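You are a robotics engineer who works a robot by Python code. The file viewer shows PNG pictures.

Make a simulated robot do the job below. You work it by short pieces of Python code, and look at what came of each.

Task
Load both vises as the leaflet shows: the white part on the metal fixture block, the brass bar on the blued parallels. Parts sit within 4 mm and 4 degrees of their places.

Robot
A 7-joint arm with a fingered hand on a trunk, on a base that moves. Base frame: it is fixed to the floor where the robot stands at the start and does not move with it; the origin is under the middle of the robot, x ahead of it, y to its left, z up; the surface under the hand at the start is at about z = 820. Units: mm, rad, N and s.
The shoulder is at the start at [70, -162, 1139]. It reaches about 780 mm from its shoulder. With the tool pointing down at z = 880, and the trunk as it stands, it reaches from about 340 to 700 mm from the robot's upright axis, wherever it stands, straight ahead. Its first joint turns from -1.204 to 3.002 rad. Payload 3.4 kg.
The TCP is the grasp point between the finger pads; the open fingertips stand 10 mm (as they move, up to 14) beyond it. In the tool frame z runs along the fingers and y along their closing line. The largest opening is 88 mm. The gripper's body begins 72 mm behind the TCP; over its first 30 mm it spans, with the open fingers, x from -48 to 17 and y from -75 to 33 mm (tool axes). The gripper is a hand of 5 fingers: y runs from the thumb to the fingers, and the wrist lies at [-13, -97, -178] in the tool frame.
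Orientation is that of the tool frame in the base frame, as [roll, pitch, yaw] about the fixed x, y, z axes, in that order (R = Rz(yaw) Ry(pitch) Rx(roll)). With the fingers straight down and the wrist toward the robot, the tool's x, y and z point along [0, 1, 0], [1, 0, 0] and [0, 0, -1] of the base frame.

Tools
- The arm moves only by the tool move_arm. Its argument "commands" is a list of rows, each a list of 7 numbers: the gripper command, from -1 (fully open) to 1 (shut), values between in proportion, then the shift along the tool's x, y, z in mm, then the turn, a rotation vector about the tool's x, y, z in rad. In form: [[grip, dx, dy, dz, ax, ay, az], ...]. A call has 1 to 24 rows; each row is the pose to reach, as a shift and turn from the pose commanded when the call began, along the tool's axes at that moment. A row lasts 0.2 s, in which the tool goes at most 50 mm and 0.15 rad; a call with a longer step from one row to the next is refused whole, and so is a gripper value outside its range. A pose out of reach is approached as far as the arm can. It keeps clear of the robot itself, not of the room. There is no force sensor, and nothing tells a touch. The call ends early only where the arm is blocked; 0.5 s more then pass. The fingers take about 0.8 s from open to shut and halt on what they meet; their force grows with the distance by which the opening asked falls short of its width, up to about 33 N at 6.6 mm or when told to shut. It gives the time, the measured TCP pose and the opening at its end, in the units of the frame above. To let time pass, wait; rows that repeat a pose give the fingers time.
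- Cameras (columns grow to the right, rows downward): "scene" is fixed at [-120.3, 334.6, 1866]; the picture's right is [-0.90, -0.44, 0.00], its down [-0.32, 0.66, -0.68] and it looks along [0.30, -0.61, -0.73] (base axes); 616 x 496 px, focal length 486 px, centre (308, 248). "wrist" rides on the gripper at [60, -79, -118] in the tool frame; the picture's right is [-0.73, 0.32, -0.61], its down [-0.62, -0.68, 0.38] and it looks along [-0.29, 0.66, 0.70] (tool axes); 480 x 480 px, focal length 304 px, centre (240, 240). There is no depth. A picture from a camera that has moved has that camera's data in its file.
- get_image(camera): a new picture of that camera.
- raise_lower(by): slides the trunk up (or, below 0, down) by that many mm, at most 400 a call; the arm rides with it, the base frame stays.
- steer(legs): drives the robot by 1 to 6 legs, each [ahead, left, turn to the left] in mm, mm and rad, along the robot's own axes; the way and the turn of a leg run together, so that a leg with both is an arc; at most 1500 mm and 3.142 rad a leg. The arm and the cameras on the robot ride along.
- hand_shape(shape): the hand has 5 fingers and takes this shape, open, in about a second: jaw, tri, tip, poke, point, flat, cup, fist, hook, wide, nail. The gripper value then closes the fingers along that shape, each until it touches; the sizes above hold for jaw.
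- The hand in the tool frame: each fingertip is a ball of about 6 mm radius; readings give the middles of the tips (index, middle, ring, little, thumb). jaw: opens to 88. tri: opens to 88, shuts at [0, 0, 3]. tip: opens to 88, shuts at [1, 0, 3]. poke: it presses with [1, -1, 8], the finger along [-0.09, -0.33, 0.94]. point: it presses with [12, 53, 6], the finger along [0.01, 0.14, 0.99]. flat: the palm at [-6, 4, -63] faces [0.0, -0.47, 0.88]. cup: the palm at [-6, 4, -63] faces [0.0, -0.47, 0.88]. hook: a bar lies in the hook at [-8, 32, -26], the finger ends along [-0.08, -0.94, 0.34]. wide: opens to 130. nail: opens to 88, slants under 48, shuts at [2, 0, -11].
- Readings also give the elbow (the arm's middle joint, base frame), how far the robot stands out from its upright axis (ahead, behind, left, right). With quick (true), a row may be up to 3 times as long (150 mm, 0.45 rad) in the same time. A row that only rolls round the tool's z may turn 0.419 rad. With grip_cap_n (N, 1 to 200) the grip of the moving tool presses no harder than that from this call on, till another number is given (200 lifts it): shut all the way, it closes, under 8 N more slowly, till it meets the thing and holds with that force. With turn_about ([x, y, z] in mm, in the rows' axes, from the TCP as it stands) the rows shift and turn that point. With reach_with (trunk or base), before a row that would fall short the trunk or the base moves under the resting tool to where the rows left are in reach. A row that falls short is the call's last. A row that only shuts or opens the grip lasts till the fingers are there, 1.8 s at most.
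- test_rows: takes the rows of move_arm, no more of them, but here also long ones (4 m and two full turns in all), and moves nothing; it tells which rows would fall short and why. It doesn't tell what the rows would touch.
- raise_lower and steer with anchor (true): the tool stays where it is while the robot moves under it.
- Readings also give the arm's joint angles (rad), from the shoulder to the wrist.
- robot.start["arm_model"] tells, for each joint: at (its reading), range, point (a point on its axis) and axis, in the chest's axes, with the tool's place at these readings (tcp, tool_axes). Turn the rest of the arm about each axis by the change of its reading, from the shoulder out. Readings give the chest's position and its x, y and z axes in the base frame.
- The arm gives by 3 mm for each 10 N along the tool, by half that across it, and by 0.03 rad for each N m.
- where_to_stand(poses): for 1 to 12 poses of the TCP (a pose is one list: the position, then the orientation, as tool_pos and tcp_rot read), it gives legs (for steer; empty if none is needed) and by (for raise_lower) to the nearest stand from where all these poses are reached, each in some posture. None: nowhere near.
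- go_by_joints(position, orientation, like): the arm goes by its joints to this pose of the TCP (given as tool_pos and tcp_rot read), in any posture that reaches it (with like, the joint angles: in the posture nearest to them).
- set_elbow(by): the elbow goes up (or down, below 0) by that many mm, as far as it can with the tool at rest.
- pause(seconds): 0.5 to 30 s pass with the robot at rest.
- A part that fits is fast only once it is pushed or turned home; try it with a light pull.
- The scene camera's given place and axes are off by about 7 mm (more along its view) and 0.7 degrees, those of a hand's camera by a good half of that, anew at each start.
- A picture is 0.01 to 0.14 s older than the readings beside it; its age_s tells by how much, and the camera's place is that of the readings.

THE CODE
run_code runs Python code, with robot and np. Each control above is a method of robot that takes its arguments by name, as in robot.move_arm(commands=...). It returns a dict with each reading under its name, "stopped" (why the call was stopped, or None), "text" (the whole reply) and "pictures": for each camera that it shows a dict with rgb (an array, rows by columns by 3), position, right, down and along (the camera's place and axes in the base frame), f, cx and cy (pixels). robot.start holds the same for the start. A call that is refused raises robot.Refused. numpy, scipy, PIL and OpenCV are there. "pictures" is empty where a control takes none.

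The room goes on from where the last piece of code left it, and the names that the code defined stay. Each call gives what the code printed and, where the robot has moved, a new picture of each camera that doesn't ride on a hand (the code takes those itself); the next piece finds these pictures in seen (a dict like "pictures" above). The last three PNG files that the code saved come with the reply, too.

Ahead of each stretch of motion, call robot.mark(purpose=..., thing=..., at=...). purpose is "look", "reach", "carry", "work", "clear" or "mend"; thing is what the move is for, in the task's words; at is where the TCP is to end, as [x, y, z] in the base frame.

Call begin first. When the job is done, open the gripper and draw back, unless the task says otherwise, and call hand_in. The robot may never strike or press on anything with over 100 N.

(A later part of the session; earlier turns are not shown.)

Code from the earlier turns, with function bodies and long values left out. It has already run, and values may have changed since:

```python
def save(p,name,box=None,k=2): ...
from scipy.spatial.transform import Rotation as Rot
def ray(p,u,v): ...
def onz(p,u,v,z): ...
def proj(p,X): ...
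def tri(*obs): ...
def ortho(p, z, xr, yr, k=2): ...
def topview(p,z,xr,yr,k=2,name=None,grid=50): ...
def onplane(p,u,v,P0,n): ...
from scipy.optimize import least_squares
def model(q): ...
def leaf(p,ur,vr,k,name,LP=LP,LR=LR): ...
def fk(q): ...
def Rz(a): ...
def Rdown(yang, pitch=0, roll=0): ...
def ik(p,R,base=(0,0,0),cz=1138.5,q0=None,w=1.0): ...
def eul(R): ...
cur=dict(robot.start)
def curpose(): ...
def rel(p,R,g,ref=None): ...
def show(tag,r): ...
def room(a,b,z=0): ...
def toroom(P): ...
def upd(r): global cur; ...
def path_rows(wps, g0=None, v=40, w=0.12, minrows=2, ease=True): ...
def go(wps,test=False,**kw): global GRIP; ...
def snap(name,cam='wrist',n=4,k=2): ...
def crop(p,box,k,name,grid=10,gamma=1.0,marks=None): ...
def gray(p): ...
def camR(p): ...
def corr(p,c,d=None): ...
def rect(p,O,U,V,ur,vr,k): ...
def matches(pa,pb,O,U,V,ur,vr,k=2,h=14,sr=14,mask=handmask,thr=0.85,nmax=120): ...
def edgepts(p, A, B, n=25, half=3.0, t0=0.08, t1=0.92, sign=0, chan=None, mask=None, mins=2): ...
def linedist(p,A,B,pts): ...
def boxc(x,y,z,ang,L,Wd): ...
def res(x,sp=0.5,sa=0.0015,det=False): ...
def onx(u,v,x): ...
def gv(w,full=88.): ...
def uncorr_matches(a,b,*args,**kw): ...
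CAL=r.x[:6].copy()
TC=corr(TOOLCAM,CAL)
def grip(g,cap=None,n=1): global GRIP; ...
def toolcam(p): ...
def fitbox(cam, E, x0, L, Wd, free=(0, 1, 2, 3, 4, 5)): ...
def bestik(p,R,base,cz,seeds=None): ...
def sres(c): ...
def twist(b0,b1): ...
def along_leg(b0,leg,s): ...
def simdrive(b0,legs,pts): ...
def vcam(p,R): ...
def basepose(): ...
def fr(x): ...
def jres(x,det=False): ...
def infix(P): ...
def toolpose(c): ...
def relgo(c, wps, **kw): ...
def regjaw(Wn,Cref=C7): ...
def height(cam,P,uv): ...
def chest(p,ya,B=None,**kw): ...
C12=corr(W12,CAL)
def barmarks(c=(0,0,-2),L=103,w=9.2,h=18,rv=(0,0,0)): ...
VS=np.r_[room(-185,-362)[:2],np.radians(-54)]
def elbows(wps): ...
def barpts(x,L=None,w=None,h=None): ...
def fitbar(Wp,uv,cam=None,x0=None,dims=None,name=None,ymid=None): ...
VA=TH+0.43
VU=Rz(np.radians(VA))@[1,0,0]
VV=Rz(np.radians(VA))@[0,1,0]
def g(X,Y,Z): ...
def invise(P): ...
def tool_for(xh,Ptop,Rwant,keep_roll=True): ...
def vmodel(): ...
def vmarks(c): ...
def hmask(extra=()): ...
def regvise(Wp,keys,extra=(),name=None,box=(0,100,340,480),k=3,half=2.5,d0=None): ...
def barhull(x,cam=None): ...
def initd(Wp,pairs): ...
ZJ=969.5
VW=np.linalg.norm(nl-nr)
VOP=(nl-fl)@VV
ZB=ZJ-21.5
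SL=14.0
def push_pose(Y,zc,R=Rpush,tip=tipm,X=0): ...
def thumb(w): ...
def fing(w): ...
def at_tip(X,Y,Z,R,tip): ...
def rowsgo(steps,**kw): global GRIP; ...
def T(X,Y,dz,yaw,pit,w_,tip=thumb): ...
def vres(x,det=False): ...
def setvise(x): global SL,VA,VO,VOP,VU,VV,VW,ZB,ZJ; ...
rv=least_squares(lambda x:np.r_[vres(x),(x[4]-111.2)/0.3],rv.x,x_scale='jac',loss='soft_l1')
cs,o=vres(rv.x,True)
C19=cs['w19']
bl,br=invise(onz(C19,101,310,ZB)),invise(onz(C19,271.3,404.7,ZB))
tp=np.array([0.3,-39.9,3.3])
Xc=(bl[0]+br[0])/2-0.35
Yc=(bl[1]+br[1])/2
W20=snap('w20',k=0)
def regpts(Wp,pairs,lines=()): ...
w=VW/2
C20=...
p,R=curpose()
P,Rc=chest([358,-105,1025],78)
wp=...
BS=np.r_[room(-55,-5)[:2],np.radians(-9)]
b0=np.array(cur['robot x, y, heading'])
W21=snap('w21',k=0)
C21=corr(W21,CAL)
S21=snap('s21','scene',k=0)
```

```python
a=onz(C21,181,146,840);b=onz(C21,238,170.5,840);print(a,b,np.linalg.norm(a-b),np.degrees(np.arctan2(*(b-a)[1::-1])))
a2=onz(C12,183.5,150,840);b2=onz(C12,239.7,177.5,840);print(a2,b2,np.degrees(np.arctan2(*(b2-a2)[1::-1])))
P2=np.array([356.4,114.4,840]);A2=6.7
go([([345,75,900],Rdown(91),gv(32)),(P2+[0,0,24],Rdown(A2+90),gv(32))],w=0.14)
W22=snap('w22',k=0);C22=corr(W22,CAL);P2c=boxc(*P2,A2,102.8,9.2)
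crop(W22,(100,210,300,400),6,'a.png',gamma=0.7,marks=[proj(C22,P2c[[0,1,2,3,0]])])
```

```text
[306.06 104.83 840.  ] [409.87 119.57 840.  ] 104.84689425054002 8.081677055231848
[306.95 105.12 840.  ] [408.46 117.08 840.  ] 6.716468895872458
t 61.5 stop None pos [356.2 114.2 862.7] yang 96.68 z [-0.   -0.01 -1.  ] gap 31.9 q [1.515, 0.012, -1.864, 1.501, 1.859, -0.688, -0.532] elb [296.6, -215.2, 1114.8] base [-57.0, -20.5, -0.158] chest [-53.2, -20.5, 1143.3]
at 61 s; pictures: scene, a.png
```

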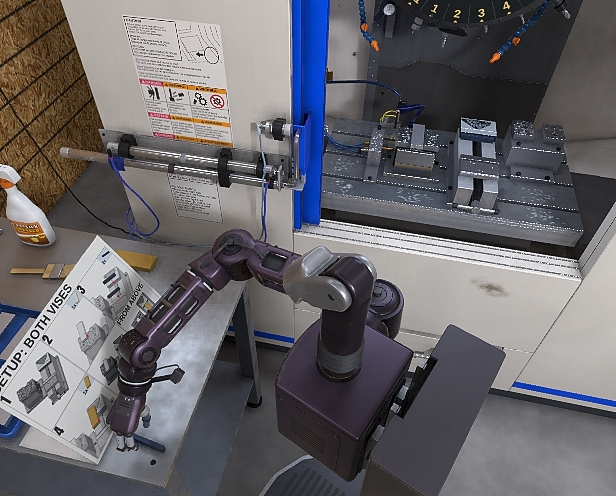

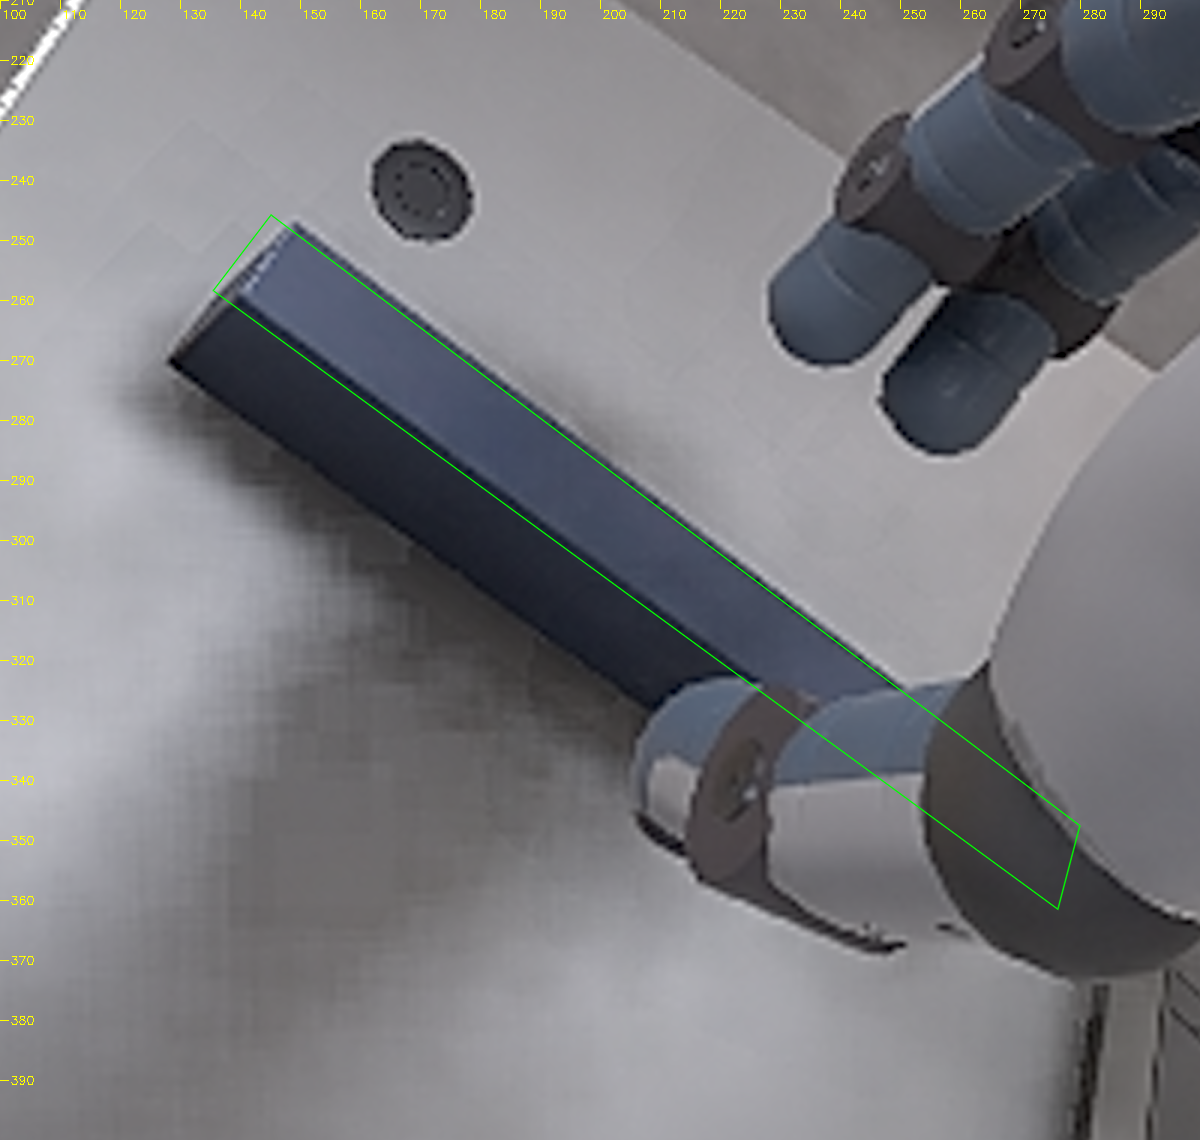

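```python
e=np.array([onz(C22,149,247,840),onz(C22,139.3,259,840)]);dl=e.mean(0)-P2c[[0,3]].mean(0);print(dl)
Pg=P2+dl*0.85+Rdown(A2+90)@[0,0.8,0];Pg[2]=837.7
relgo(C22,[(Pg,Rdown(A2+90),gv(24))],v=16)
grip(1.0,14);print(cur['fingertips'])
W23=snap('w23',k=0)
crop(W23,(130,210,320,385),6,'a.png',gamma=0.6,marks=barmarks())
```

```text
[1.74 1.11 0.  ]
t 62.5 stop None pos [359.5 115.6 837. ] yang 96.68 z [ 0. -0. -1.] gap 23.0 q [1.475, -0.005, -1.901, 1.457, 1.855, -0.648, -0.572] elb [295.9, -210.9, 1105.4] base [-57.0, -20.5, -0.158] chest [-54.6, -20.8, 1142.2]
t 64.1 stop None pos [359.4 115.6 837. ] yang 96.68 z [ 0.  0. -1.] gap 4.8 q [1.475, -0.005, -1.901, 1.459, 1.855, -0.648, -0.572] elb [295.9, -210.9, 1105.4] base [-57.0, -20.5, -0.158] chest [-54.5, -20.8, 1142.2]
[[7.8, 7.8, 3.6], [-7.3, 8.3, 2.6], [-20.0, -5.5, -50.2], [-30.5, -5.8, -55.5], [0.2, -9.3, 2.1]]
at 64 s; pictures: scene, a.png
```

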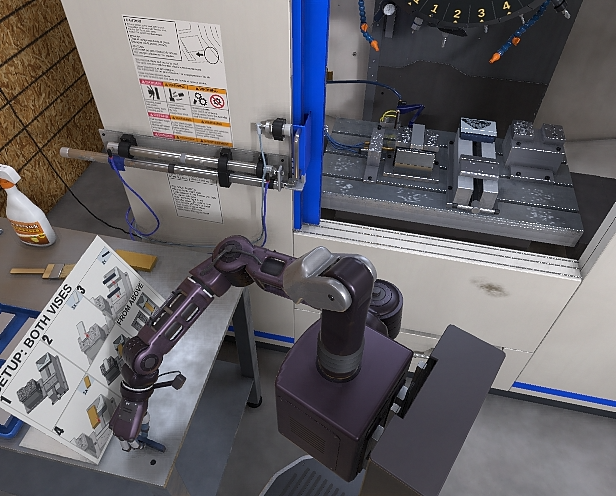

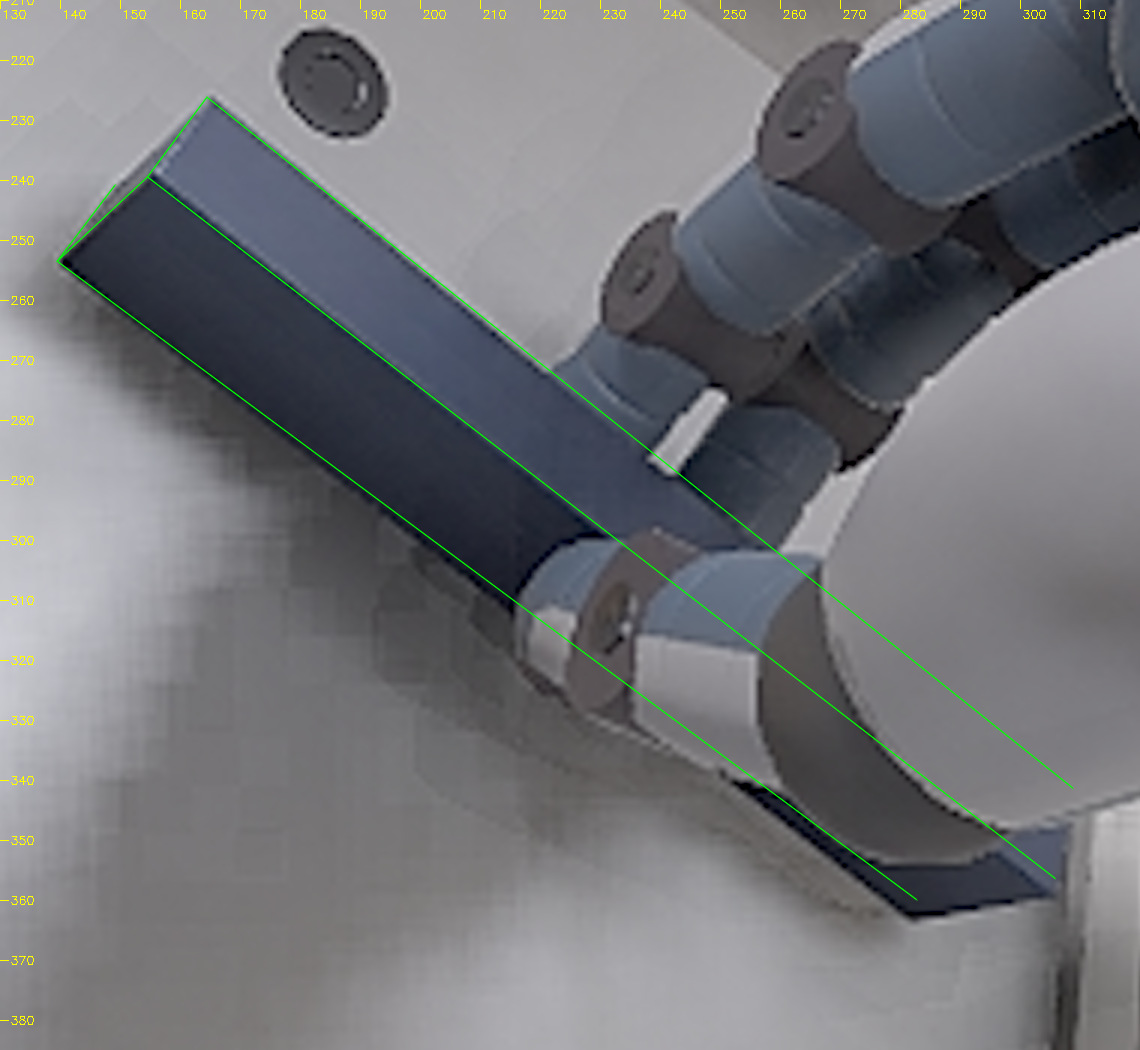

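```python
robot.mark(purpose='carry',thing='second blued parallel',at=list(g(0,96,ZB+16)))
p,R=curpose();P,Rc=chest([362,-105,1025],76)
go([(p+[-4,-5,45],R,1),(P,Rc,1)],w=0.14)
b0=np.array(cur['robot x, y, heading'])
W24=snap('w24',k=0)
held=np.asarray(W24['rgb'])[262:272,172:182].mean((0,1));print(held,cur['finger_gap'])
if cur['finger_gap']>2.5:
    upd(robot.steer(legs=[twist(b0,VS)]));print(toroom(curpose()[0]),toroom(np.array(cur['elbow'])))
    Rv=Rdown(VA-90+3)
    wp=[(room(-190,-880,1013),Rdown(-28),1),(g(0,94,996),Rv,1)]
    elbows(wp);go(wp,test=True,w=0.14)
crop(W24,(130,210,320,385),6,'a.png',gamma=0.6,marks=barmarks())
```

```text
t 66.8 stop None pos [ 283.3 -180.8 1026.5] yang 66.88 z [-0. -0. -1.] gap 4.8 q [2.093, 1.108, -1.923, 2.3, 1.958, -0.88, -0.236] elb [89.2, -475.8, 1214.6] base [-57.0, -20.5, -0.158] chest [-55.1, -21.3, 1141.4]
[28.27 32.23 45.17] 4.8
t 69.7 stop None pos [  26.4 -753.6 1025.2] yang 20.98 z [-0.  0. -1.] gap 4.5 q [2.093, 1.11, -1.923, 2.299, 1.96, -0.883, -0.237] elb [-318.4, -816.7, 1215.0] base [-87.8, -397.1, -0.961] chest [-93.6, -399.2, 1141.6]
[-158.63 -737.19 1025.2 ] [-508.39 -714.08 1215.  ]
[-166. -771. 1022.] m 0.26 e 0.0 elb [-518. -716. 1180.] wr [-263. -776. 1200.]
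[-176. -817. 1018.] m 0.33 e 0.0 elb [-520. -715. 1174.] wr [-271. -795. 1196.]
[-186. -862. 1014.] m 0.39 e 0.0 elb [-515. -719. 1174.] wr [-272. -815. 1192.]
[-215. -904. 1009.] m 0.35 e 0.0 elb [-519. -717. 1174.] wr [-285. -836. 1187.]
[-256. -944. 1003.] m 0.31 e 0.0 elb [-523. -713. 1173.] wr [-305. -859. 1181.]
[-297. -983.  997.] m 0.27 e 0.0 elb [-519. -716. 1176.] wr [-322. -888. 1175.]
13 every row is in reach
fingertips at the last pose, as now bent (base frame): [[-45.0, -1042.0, 994.0], [-59.0, -1045.0, 994.0], [-77.0, -1039.0, 1052.0], [-85.0, -1042.0, 1057.0], [-56.0, -1028.0, 995.0]]
at 70 s; pictures: scene, a.png
```

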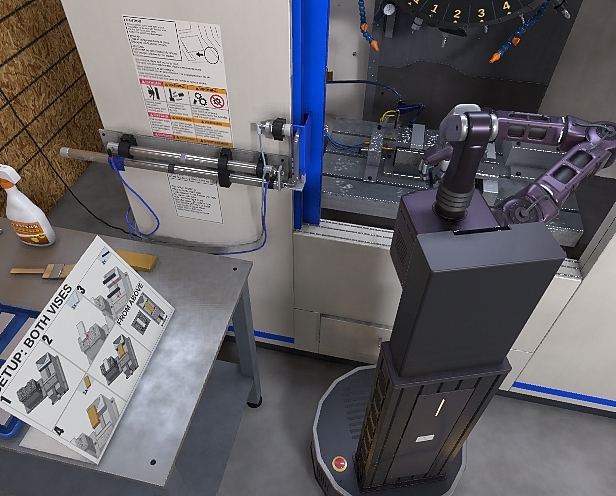

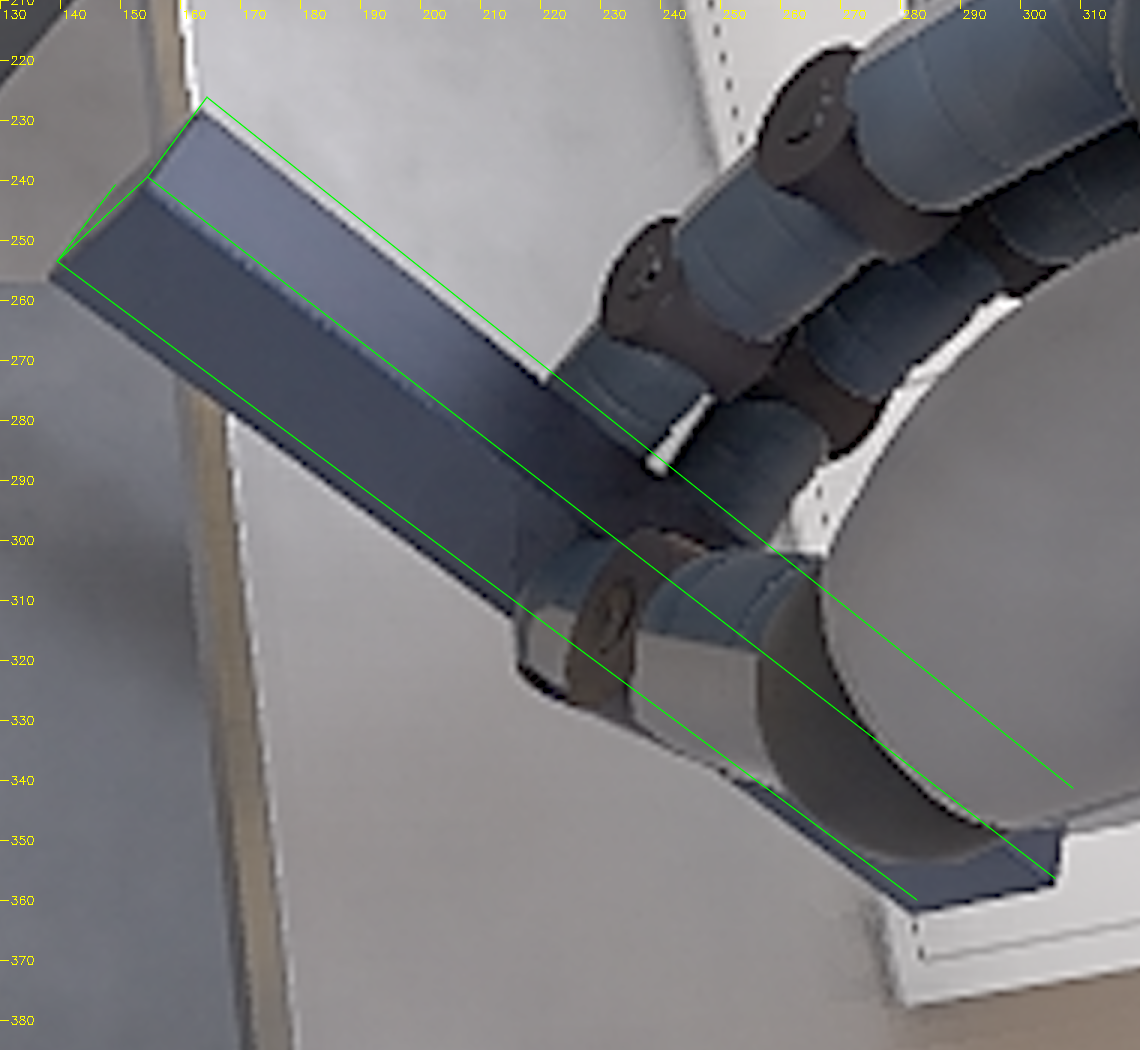

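```python
Rv=Rdown(VA-90)
wp=[(room(-190,-880,1013),Rdown(-28),1),(g(4,97,997),Rdown(VA-90+3),1),(g(0,95,975),Rv,1)]
go(wp,w=0.14);print(invise(curpose()[0]),toroom(np.array(cur['elbow'])))
W25=snap('w25',k=0);C25=corr(W25,CAL)
crop(W25,(60,120,330,460),3.4,'a.png',gamma=0.6,marks=vmarks(C25),grid=20)
crop(W25,(130,140,320,385),5,'b.png',gamma=0.6)
crop(W25,(70,260,320,460),5,'c.png',gamma=0.6)
```

```text
t 73.4 stop None pos [  -54.4 -1035.4   977. ] yang -75.68 z [-0. -0. -1.] gap 4.2 q [2.03, 1.115, -2.14, 1.773, 1.133, -1.056, 1.161] elb [-318.7, -822.6, 1199.2] base [-87.9, -397.2, -0.961] chest [-93.5, -398.8, 1142.5]
[  1.8   96.11 977.  ] [-510.12 -719.73 1199.2 ]
at 73 s; pictures: scene, a.png, b.png, c.png
```

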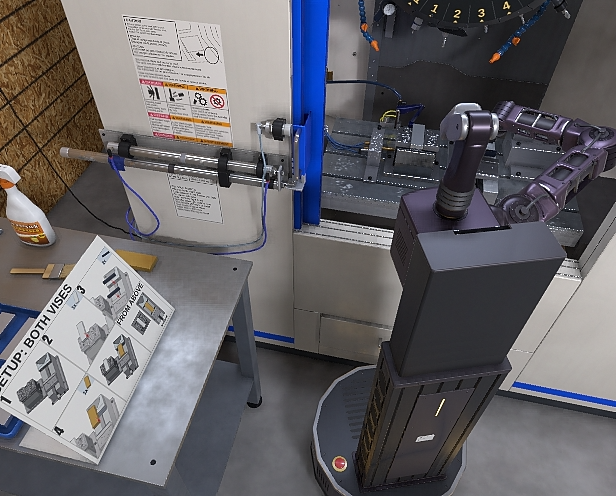

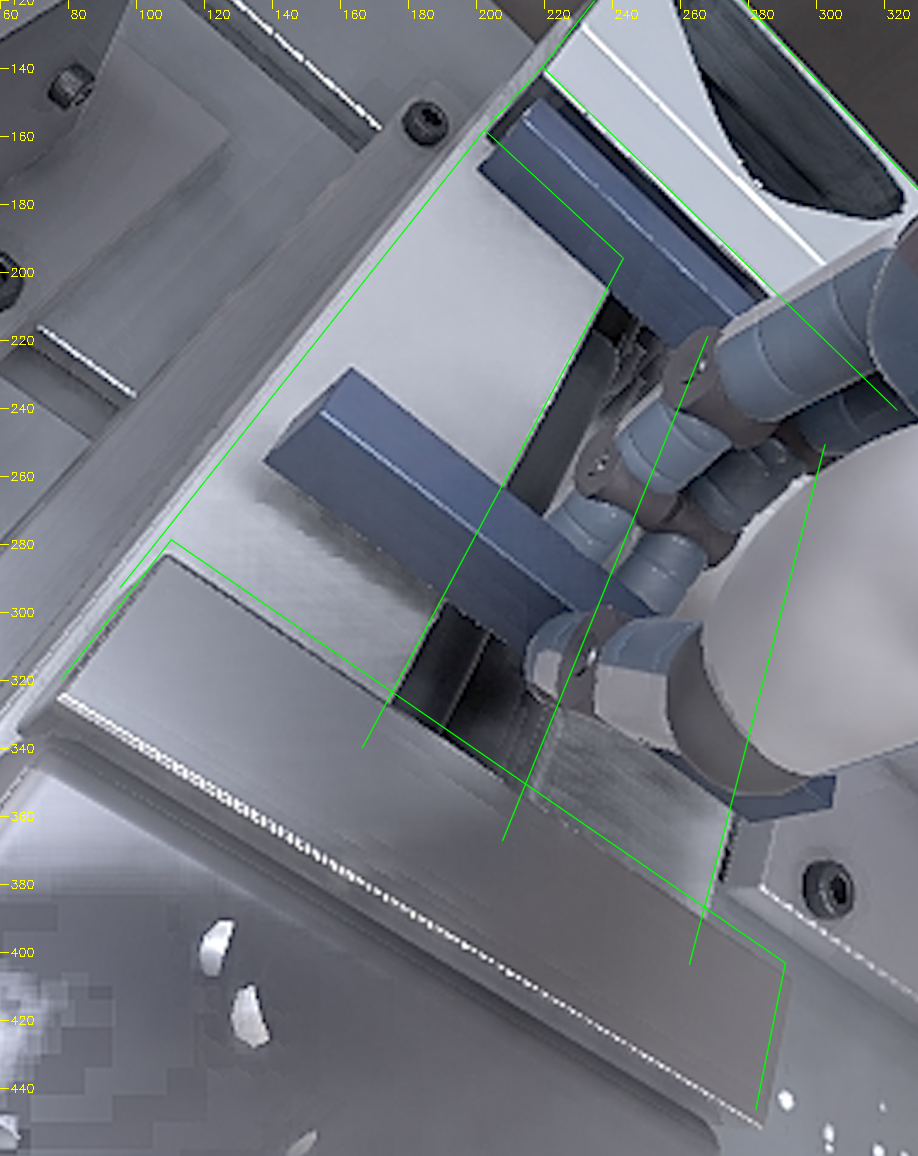

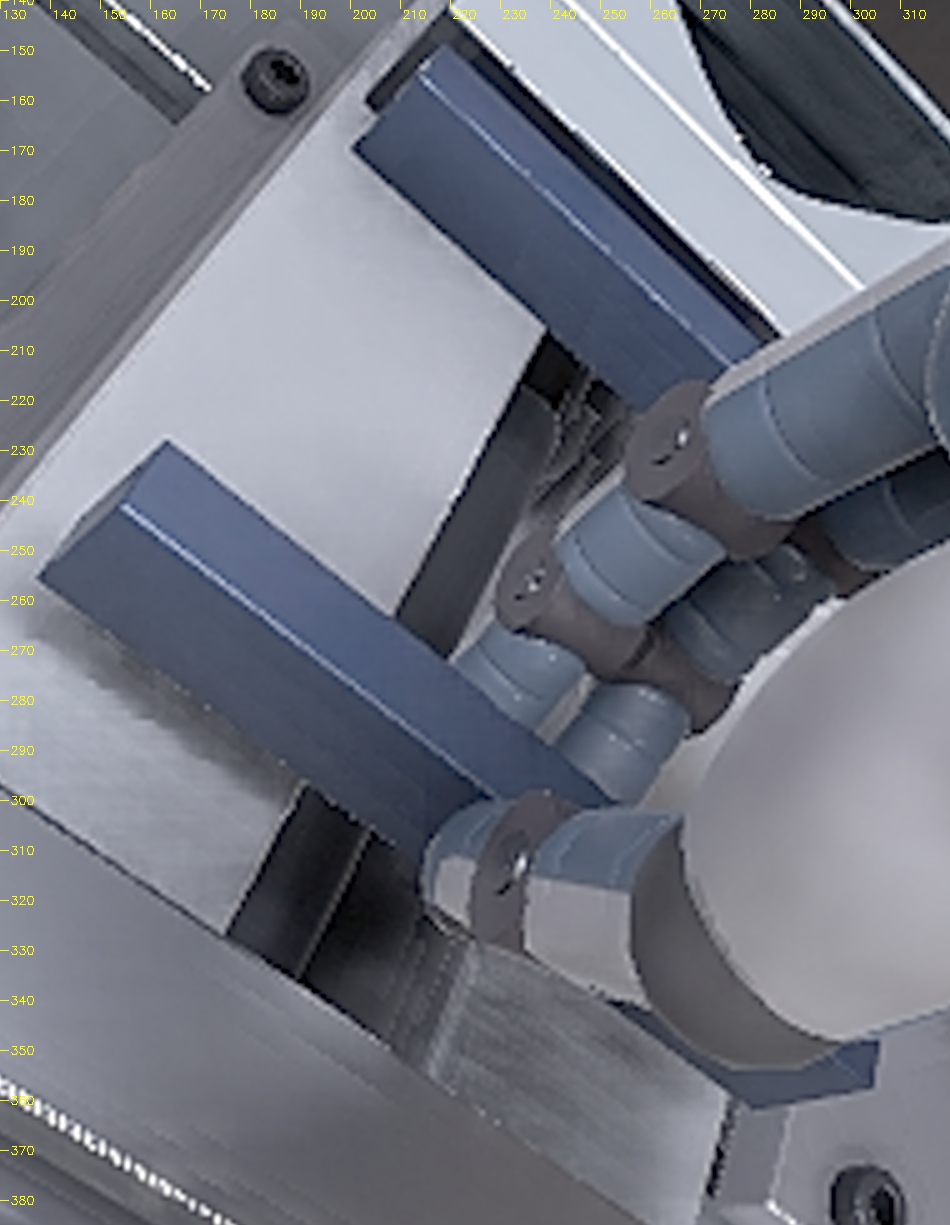

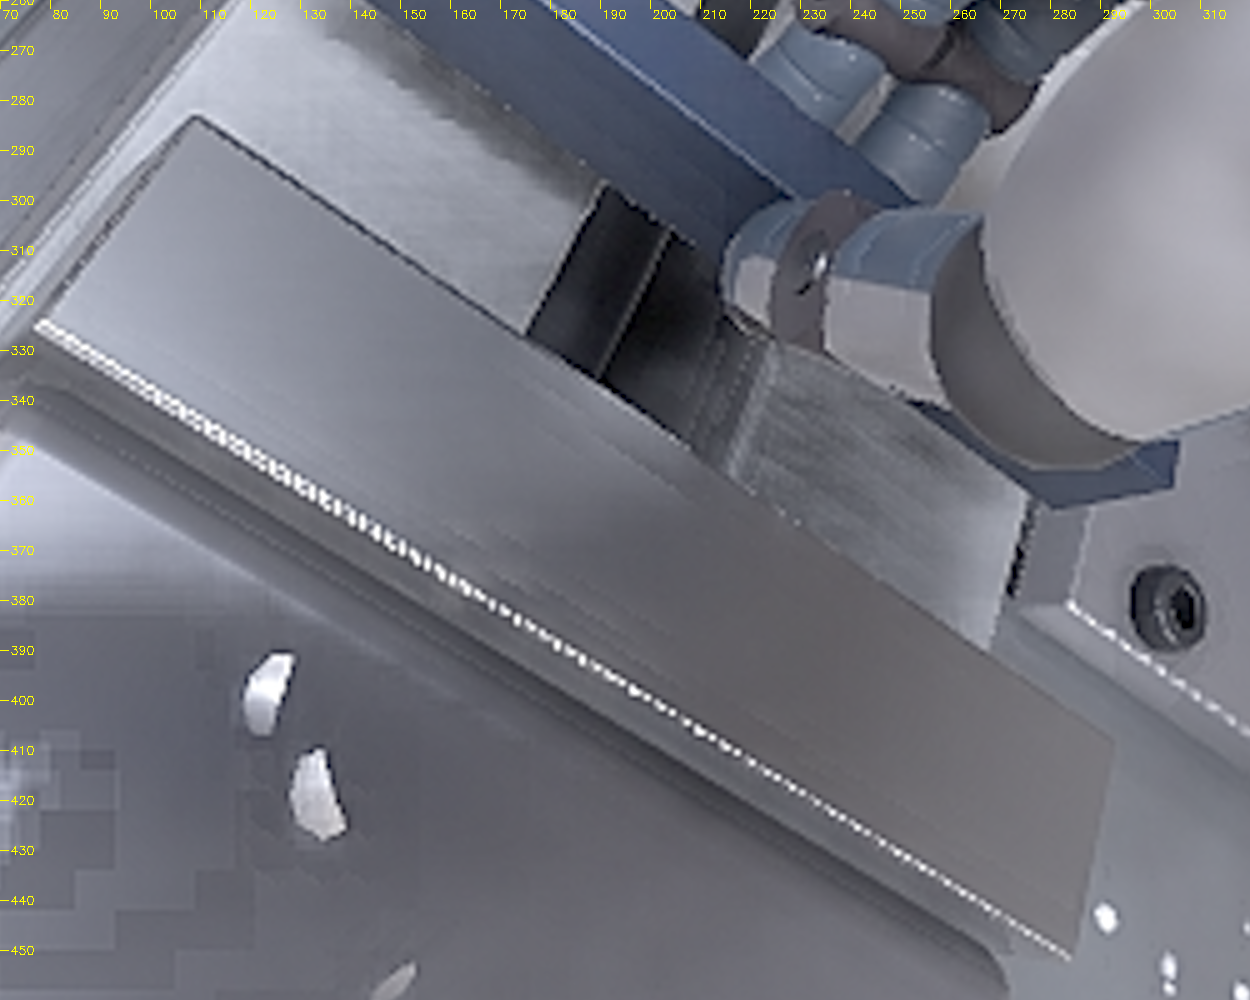

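```python
C25=regpts(W25,[(g(w,0,ZJ),(219.7,141.7)),(g(w,0,ZB),(202.7,160)),(g(w,VOP,ZJ),(108.7,282.5)),(g(-w,VOP,ZJ),(292.8,408)),(g(*rv.x[11:14]),(185,156.3))],[(g(SL,0,ZB),g(SL,90,ZB),[(175,327),(239,205.5)]),(g(-w,0,ZB),g(-w,90,ZB),[(267.7,389.5)])])
x25=fitbar(W25,[(163.5,228),(154,241),(137.3,255.5),(304.7,357.3),(280.5,361.7),None])
p,R=toolpose(C25);print(invise(p));B=invise(p+barpts(x25)@R.T);print(B)
print('far parallel',invise(onz(C25,200,169.3,ZB)),invise(onz(C25,218.7,148.3,ZB+18.1)))
```

```text
reg [-0.1  -0.16  0.12] [ 0.53 -1.58 -0.83] res [-0.1 -0.4 -0.3 -0.   0.3  0.  -0.8 -0.  -0.1 -0.1  0.1  0.4  0.5]
top centre [-0.03 -0.88 -1.61] rot [ 2.68  0.82 -0.34] res [[-0.0, -0.2], [-0.0, -0.1], [-0.0, 0.6], [-0.4, 0.2], [-0.1, 0.5]] sd [0.17 0.53 0.68 0.75 0.54 0.36]
[  0.57  95.17 976.66]
[[ 51.96  91.77 978.79]
 [ 51.9  100.96 979.17]
 [ 52.15 101.71 960.89]
 [-50.89 100.34 977.73]
 [-50.63 101.1  959.45]
 [-50.83  91.15 977.36]]
far parallel [ 52.9    9.47 948.67] [ 52.91   0.65 966.77]
at 73 s; pictures: none, as the robot has not moved
```

```python
z0=curpose()[0][2]
Rl=R@Rot.from_rotvec([0,-np.radians(0.6),np.radians(0.3)]).as_matrix()
Pd=p-0.5*VU
relgo(C25,[(Pd+[0,0,-7],Rl,1),(Pd+[0,0,-12.2],Rl,1)],v=5);print('down',z0-curpose()[0][2])
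W26=snap('w26',k=0)
crop(W26,(90,120,330,430),3.6,'a.png',gamma=0.6,marks=[proj(TC,barpts(x25))[[5,0,1,3,5]],proj(TC,barpts(x25))[[1,2,4,3]]])
print(invise(curpose()[0]),cur['fingertips'])
```

```text
t 74.6 stop None pos [  -54.9 -1035.8   963.4] yang -76.36 z [-0.01 -0.01 -1.  ] gap 4.2 q [2.0, 1.11, -2.143, 1.775, 1.098, -1.047, 1.196] elb [-315.5, -822.4, 1194.8] base [-87.9, -397.2, -0.961] chest [-93.5, -398.8, 1142.5]
down 13.600000000000023
[  1.21  95.84 963.4 ] [[8.3, 7.1, 3.0], [-6.7, 8.4, 2.9], [-22.6, -4.4, -55.3], [-31.5, -4.1, -60.2], [1.2, -9.4, 1.7]]
at 75 s; pictures: scene, a.png
```

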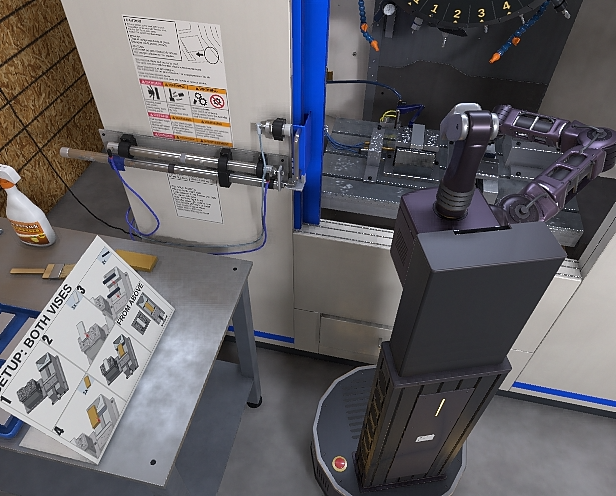

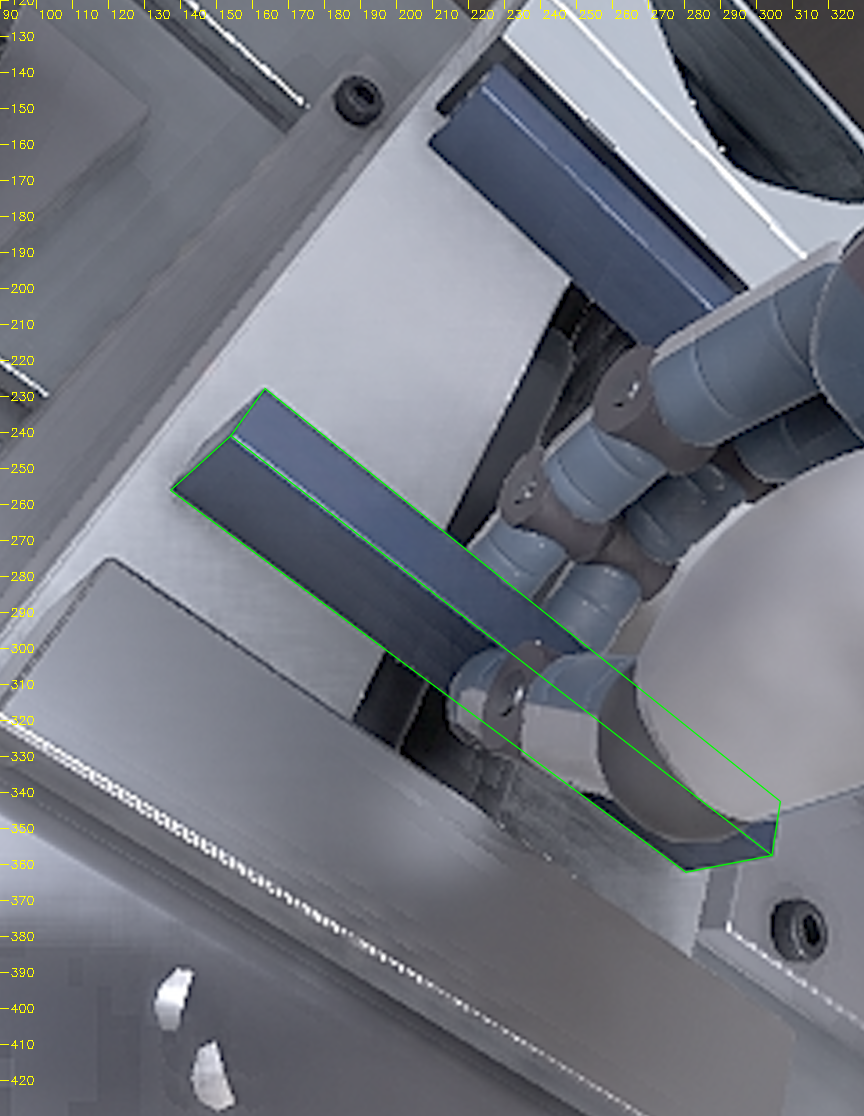

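```python
crop(W26,(270,360,330,430),12,'a.png',gamma=0.5)
crop(W26,(105,235,205,325),10,'b.png',gamma=0.7)
C26=regpts(W26,[(g(w,0,ZJ),(229.3,130.3)),(g(w,0,ZB),(210.7,151)),(g(w,VOP,ZJ),(120.3,274.7)),(g(-w,VOP,ZJ),(311,408)),(g(*rv.x[11:14]),(189.7,147.7))],[(g(SL,0,ZB),g(SL,90,ZB),[(187.7,320),(248,198)]),(g(-w,0,ZB),g(-w,90,ZB),[(282,386)])])
p,R=toolpose(C26);print(invise(p));B=invise(p+barpts(x25)@R.T);print(B)
p,R=curpose()
steps=[(p-VV*0.5+[0,0,0.5],R,gv(12)),(p-VV*1.8+[0,0,2],R,gv(16)),T(0.5,79.5,21,0,-6,16,fing),T(0,78.5,26,0,-12.5,18,fing),T(0,76.5,26,0,-19,34,fing),T(0,74.5,22,0,-19,52,fing),T(0,75.5,16,0,-19,66,fing),T(0,79.5,8.5,0,-19,66,fing)]
for P,Q,gg in steps:
    w_=(1-gg)*44;print(invise(P),'thumb',invise(P+Q@thumb(w_)),'fing',invise(P+Q@fing(w_)))
print(robot.test_rows(commands=[rel(*s) for s in steps+[T(0,112,8,0,-19,66,fing)]])['text'])
elbows(steps+[T(0,112,8,0,-19,66,fing)])
```

```text
reg [-0.18  0.01  0.08] [-0.41 -0.67  0.2 ] res [ 0.2 -0.2 -0.  -0.9 -0.3  0.2 -1.1 -0.4 -0.4  0.7  0.5  0.7  0.8]
[  0.97  95.19 964.88]
[[ 52.36  91.43 966.54]
 [ 52.37 100.62 966.89]
 [ 52.46 101.32 948.61]
 [-50.43 100.75 966.42]
 [-50.34 101.45 948.13]
 [-50.44  91.55 966.06]]
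[  1.21  95.34 963.9 ] thumb [  1.82 108.12 960.51] fing [  1.07  83.52 960.58]
[  1.21  94.04 965.4 ] thumb [  1.84 108.82 962.  ] fing [  1.05  80.22 962.09]
[  0.5   92.87 974.49] thumb [  1.   107.93 972.76] fing [  0.5   79.5  969.67]
[ -0.    92.21 981.19] thumb [  0.5  108.35 981.39] fing [  0.    78.5  974.67]
[  0.    96.95 985.31] thumb [  0.5  120.53 989.94] fing [  0.    76.5  974.67]
[ -0.   103.46 984.24] thumb [  0.5  135.55 991.8 ] fing [  0.    74.5  970.67]
[ -0.   111.08 980.52] thumb [  0.5  149.79 990.35] fing [ -0.    75.5  964.67]
[  0.   115.08 973.02] thumb [  0.5  153.79 982.85] fing [  0.    79.5  957.17]
every row is in reach
fingertips at the last pose, as now bent (base frame): [[-60.0, -989.0, 968.0], [-74.0, -994.0, 968.0], [-87.0, -1005.0, 1027.0], [-95.0, -1009.0, 1032.0], [-70.0, -977.0, 975.0]]
[-308. -994.  979.] m 0.24 e 0.0 elb [-492. -734. 1192.] wr [-320. -932. 1172.]
[-308. -959.  973.] m 0.18 e 0.0 elb [-494. -731. 1201.] wr [-320. -925. 1172.]
at 75 s; pictures: scene, a.png, b.png
```

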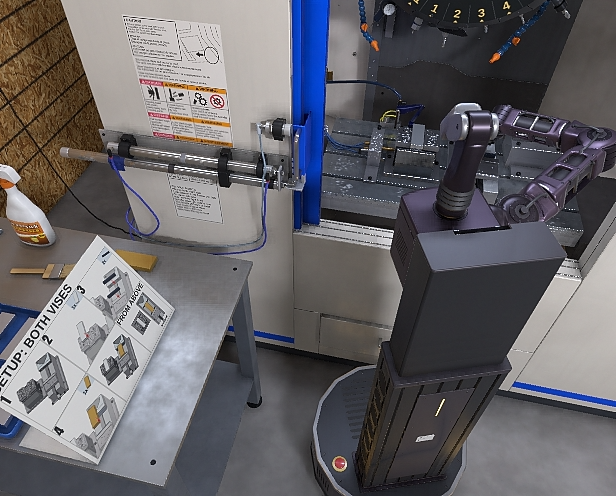

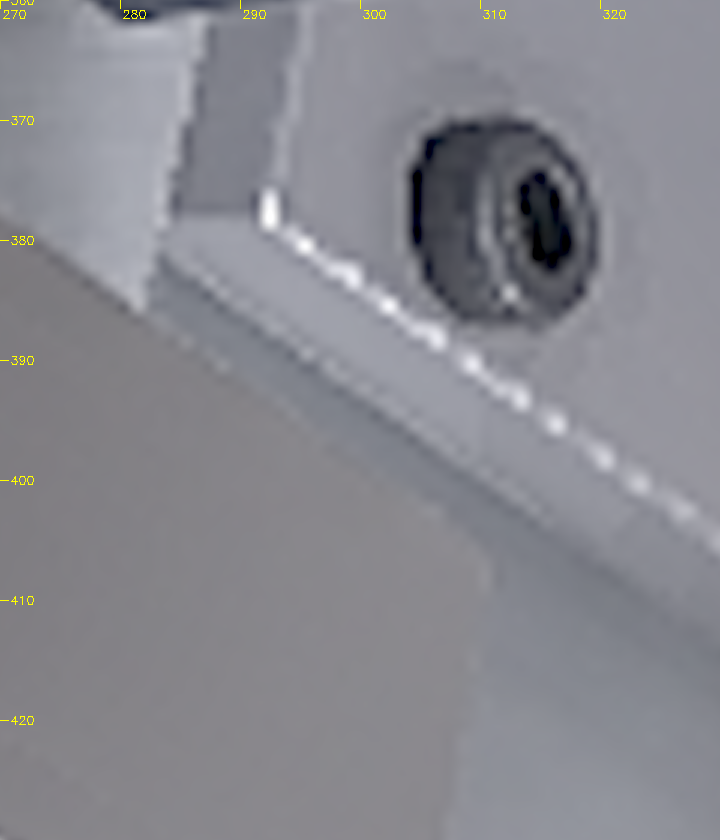

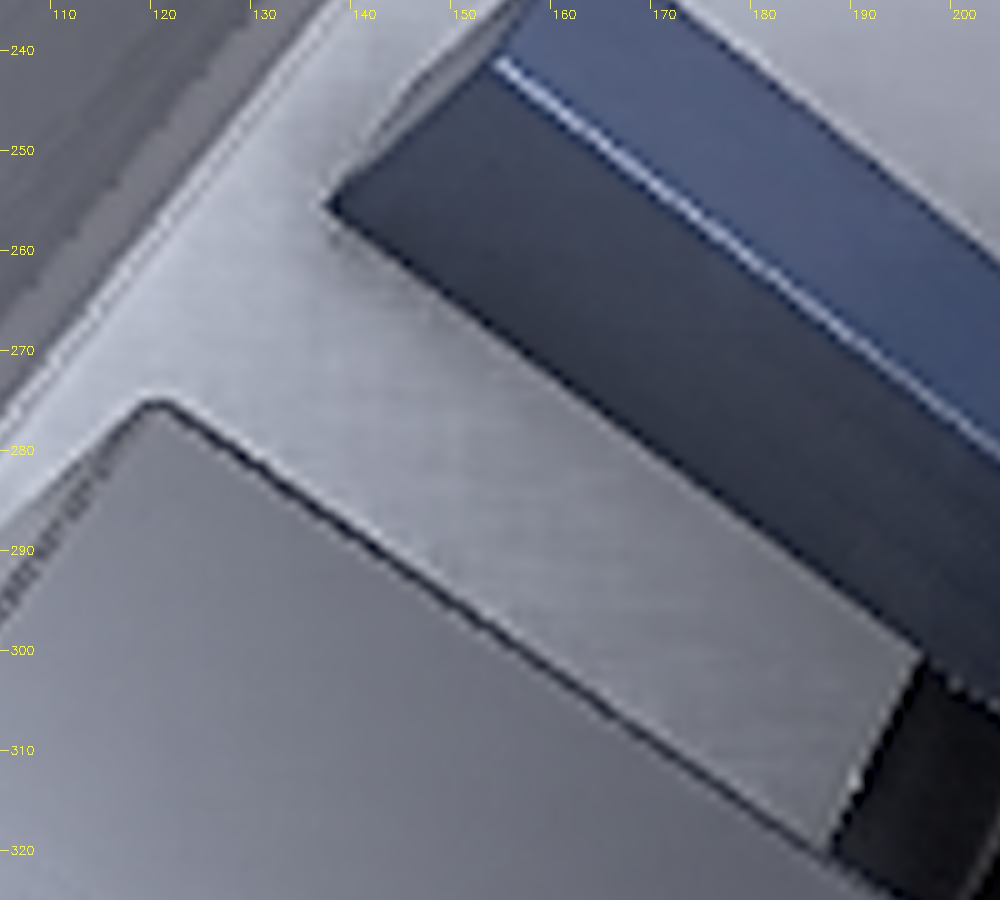

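```python
robot.mark(purpose='work',thing='second blued parallel',at=list(T(0,111,8,0,-19,66,fing)[0]))
rowsgo(steps);print(cur['fingertips'])
W27=snap('w27',k=0);C27=corr(W27,CAL);p,R=toolpose(C27);print(invise(p),[invise(p+R@np.array(cur['fingertips'][i])) for i in (0,1,4)])
crop(W27,(130,40,380,360),3.6,'a.png',gamma=0.6,marks=vmarks(C27),grid=20)
crop(W27,(140,140,330,340),6,'b.png',gamma=0.6)
```

```text
t 77.0 stop None pos [  -59.7 -1016.5   975. ] yang -75.56 z [-0.08  0.32 -0.94] gap 67.4 q [2.016, 1.009, -2.122, 1.524, 1.576, -1.21, 0.852] elb [-290.3, -831.0, 1209.9] base [-87.9, -397.2, -0.961] chest [-93.4, -398.7, 1142.1]
[[6.4, 37.9, 2.5], [-6.7, 38.9, 4.1], [-21.0, -5.4, -47.1], [-30.2, -7.2, -52.4], [0.4, -39.8, 2.8]]
[  0.44 115.41 974.27] [array([  6.91,  80.51, 959.32]), array([ -6.19,  80.06, 957.5 ]), array([  0.75, 153.88, 984.84])]
at 77 s; pictures: scene, a.png, b.png
```

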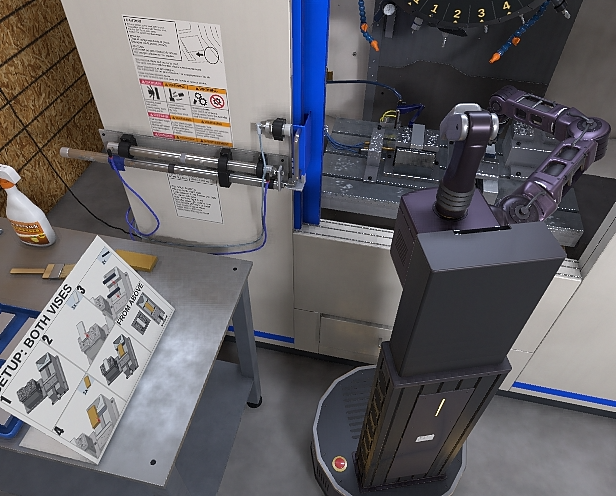

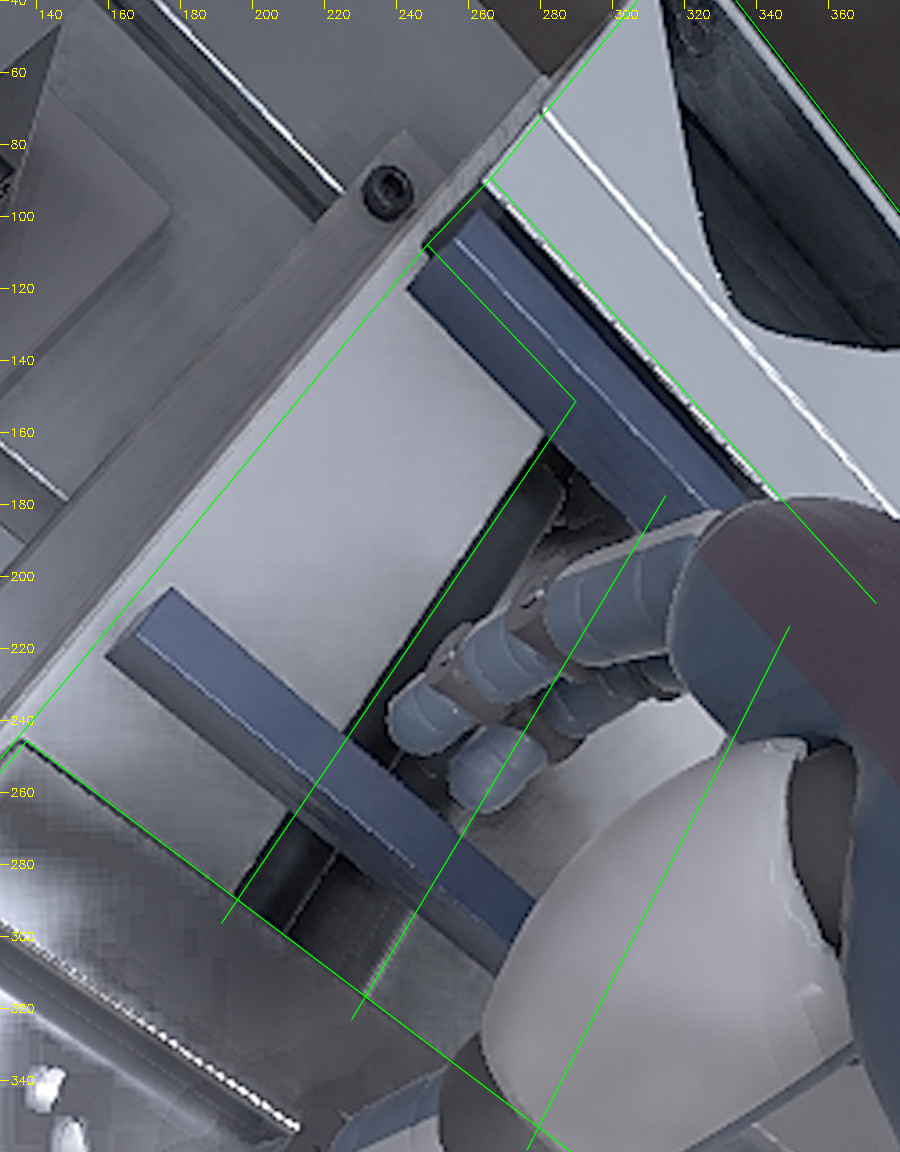

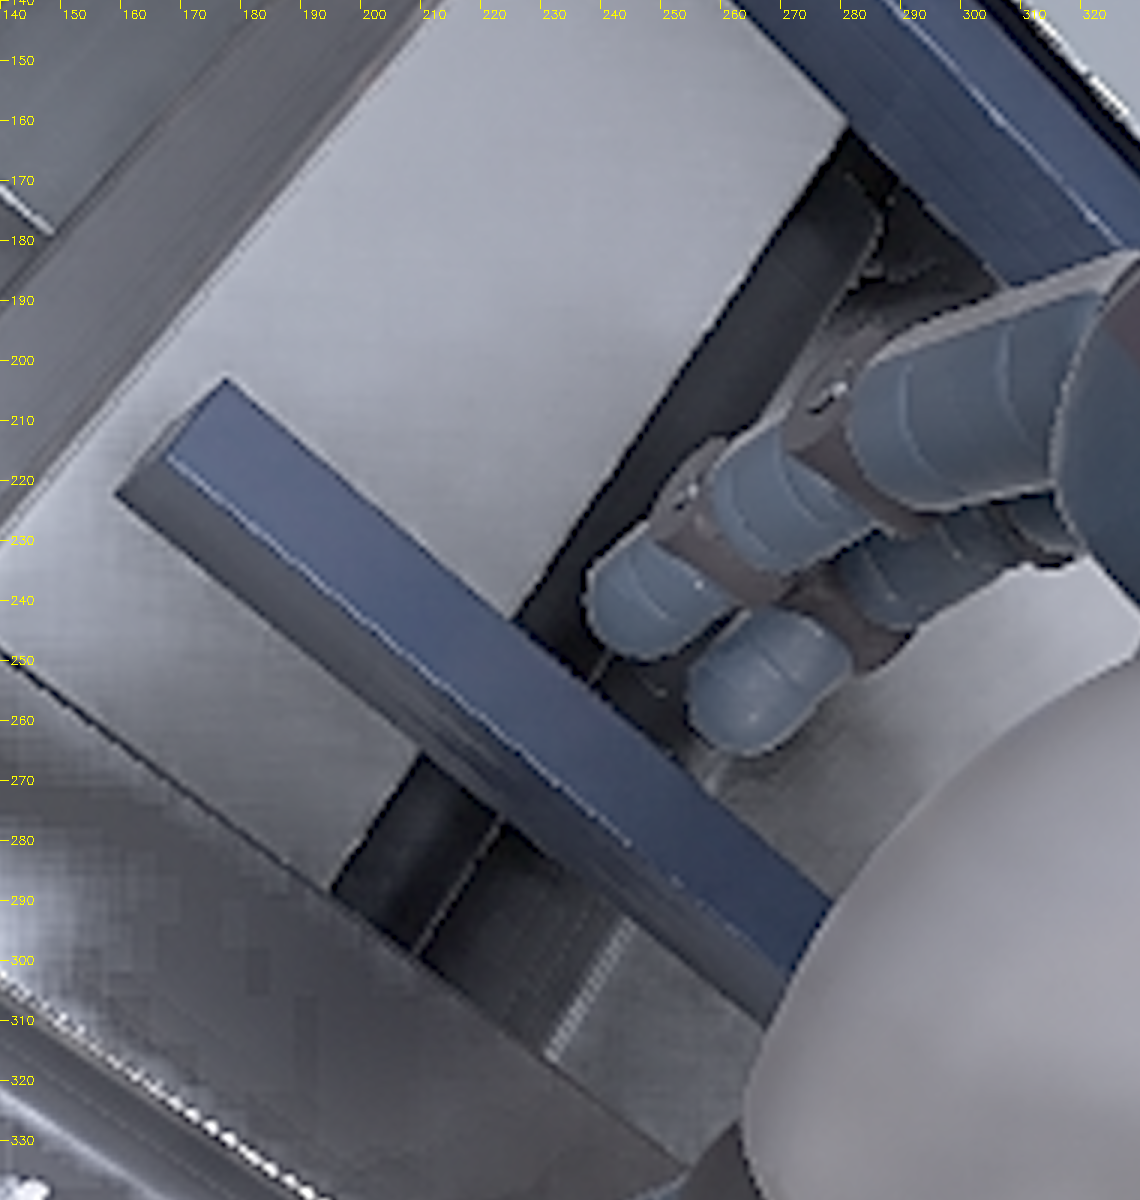

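```python
C27=regpts(W27,[(g(w,0,ZJ),(264,90.5)),(g(w,0,ZB),(247.3,108)),(g(w,VOP,ZJ),(136,245.3)),(g(*rv.x[11:14]),(237.5,93.5))],[(g(SL,0,ZB),g(SL,90,ZB),[(194.7,288),(281,161)]),(g(w,VOP,ZJ),g(-w,VOP,ZJ),[(194.7,288.2),(231,316.5),(254,334)])])
print('bar',invise(onz(C27,158.7,222,ZB)),invise(onz(C27,267,311,ZB)),invise(onz(C27,177.5,202.8,ZB+18.1)))
p,R=toolpose(C27);tp=np.array([0,38.7,3.4]);print(invise(p+R@tp))
wp=[(at_tip(0.5,85,ZB+7.5,R,tp),R,gv(66)),(at_tip(0,107.5,ZB+7.5,R,tp),R,gv(66)),(at_tip(0,111.5,ZB+7.5,R,tp),R,gv(66))]
relgo(C27,wp,v=5)
W28=snap('w28',k=0);C28=corr(W28,CAL);p,R=toolpose(C28);print(invise(p+R@tp),cur['fingertips'])
crop(W28,(130,160,310,330),6.5,'a.png',gamma=0.6);crop(W28,(130,20,380,330),3.6,'b.png',gamma=0.6,marks=vmarks(C28),grid=20)
```

```text
reg [-0.06  0.05 -0.04] [-0.42  0.34  1.82] res [ 0.2 -0.4 -0.6  0.4  0.2 -0.4  0.2 -0.1  0.1  0.3 -0.7  0.1  0.2]
bar [ 52.93 102.69 948.67] [-34.78 103.78 948.67] [ 52.88  93.76 966.77]
[ -0.04  80.39 960.17]
t 79.1 stop None pos [ -67.9 -987.8  969.9] yang -75.56 z [-0.08  0.32 -0.94] gap 68.3 q [2.046, 1.084, -2.126, 1.691, 1.515, -1.234, 0.953] elb [-310.8, -823.8, 1204.3] base [-87.9, -397.2, -0.961] chest [-93.4, -399.0, 1142.1]
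[  0.88 110.98 953.92] [[7.5, 39.7, 2.8], [-7.6, 39.8, 3.6], [-21.0, -5.4, -47.1], [-30.2, -7.2, -52.4], [-0.1, -39.9, 3.2]]
at 79 s; pictures: scene, a.png, b.png
```

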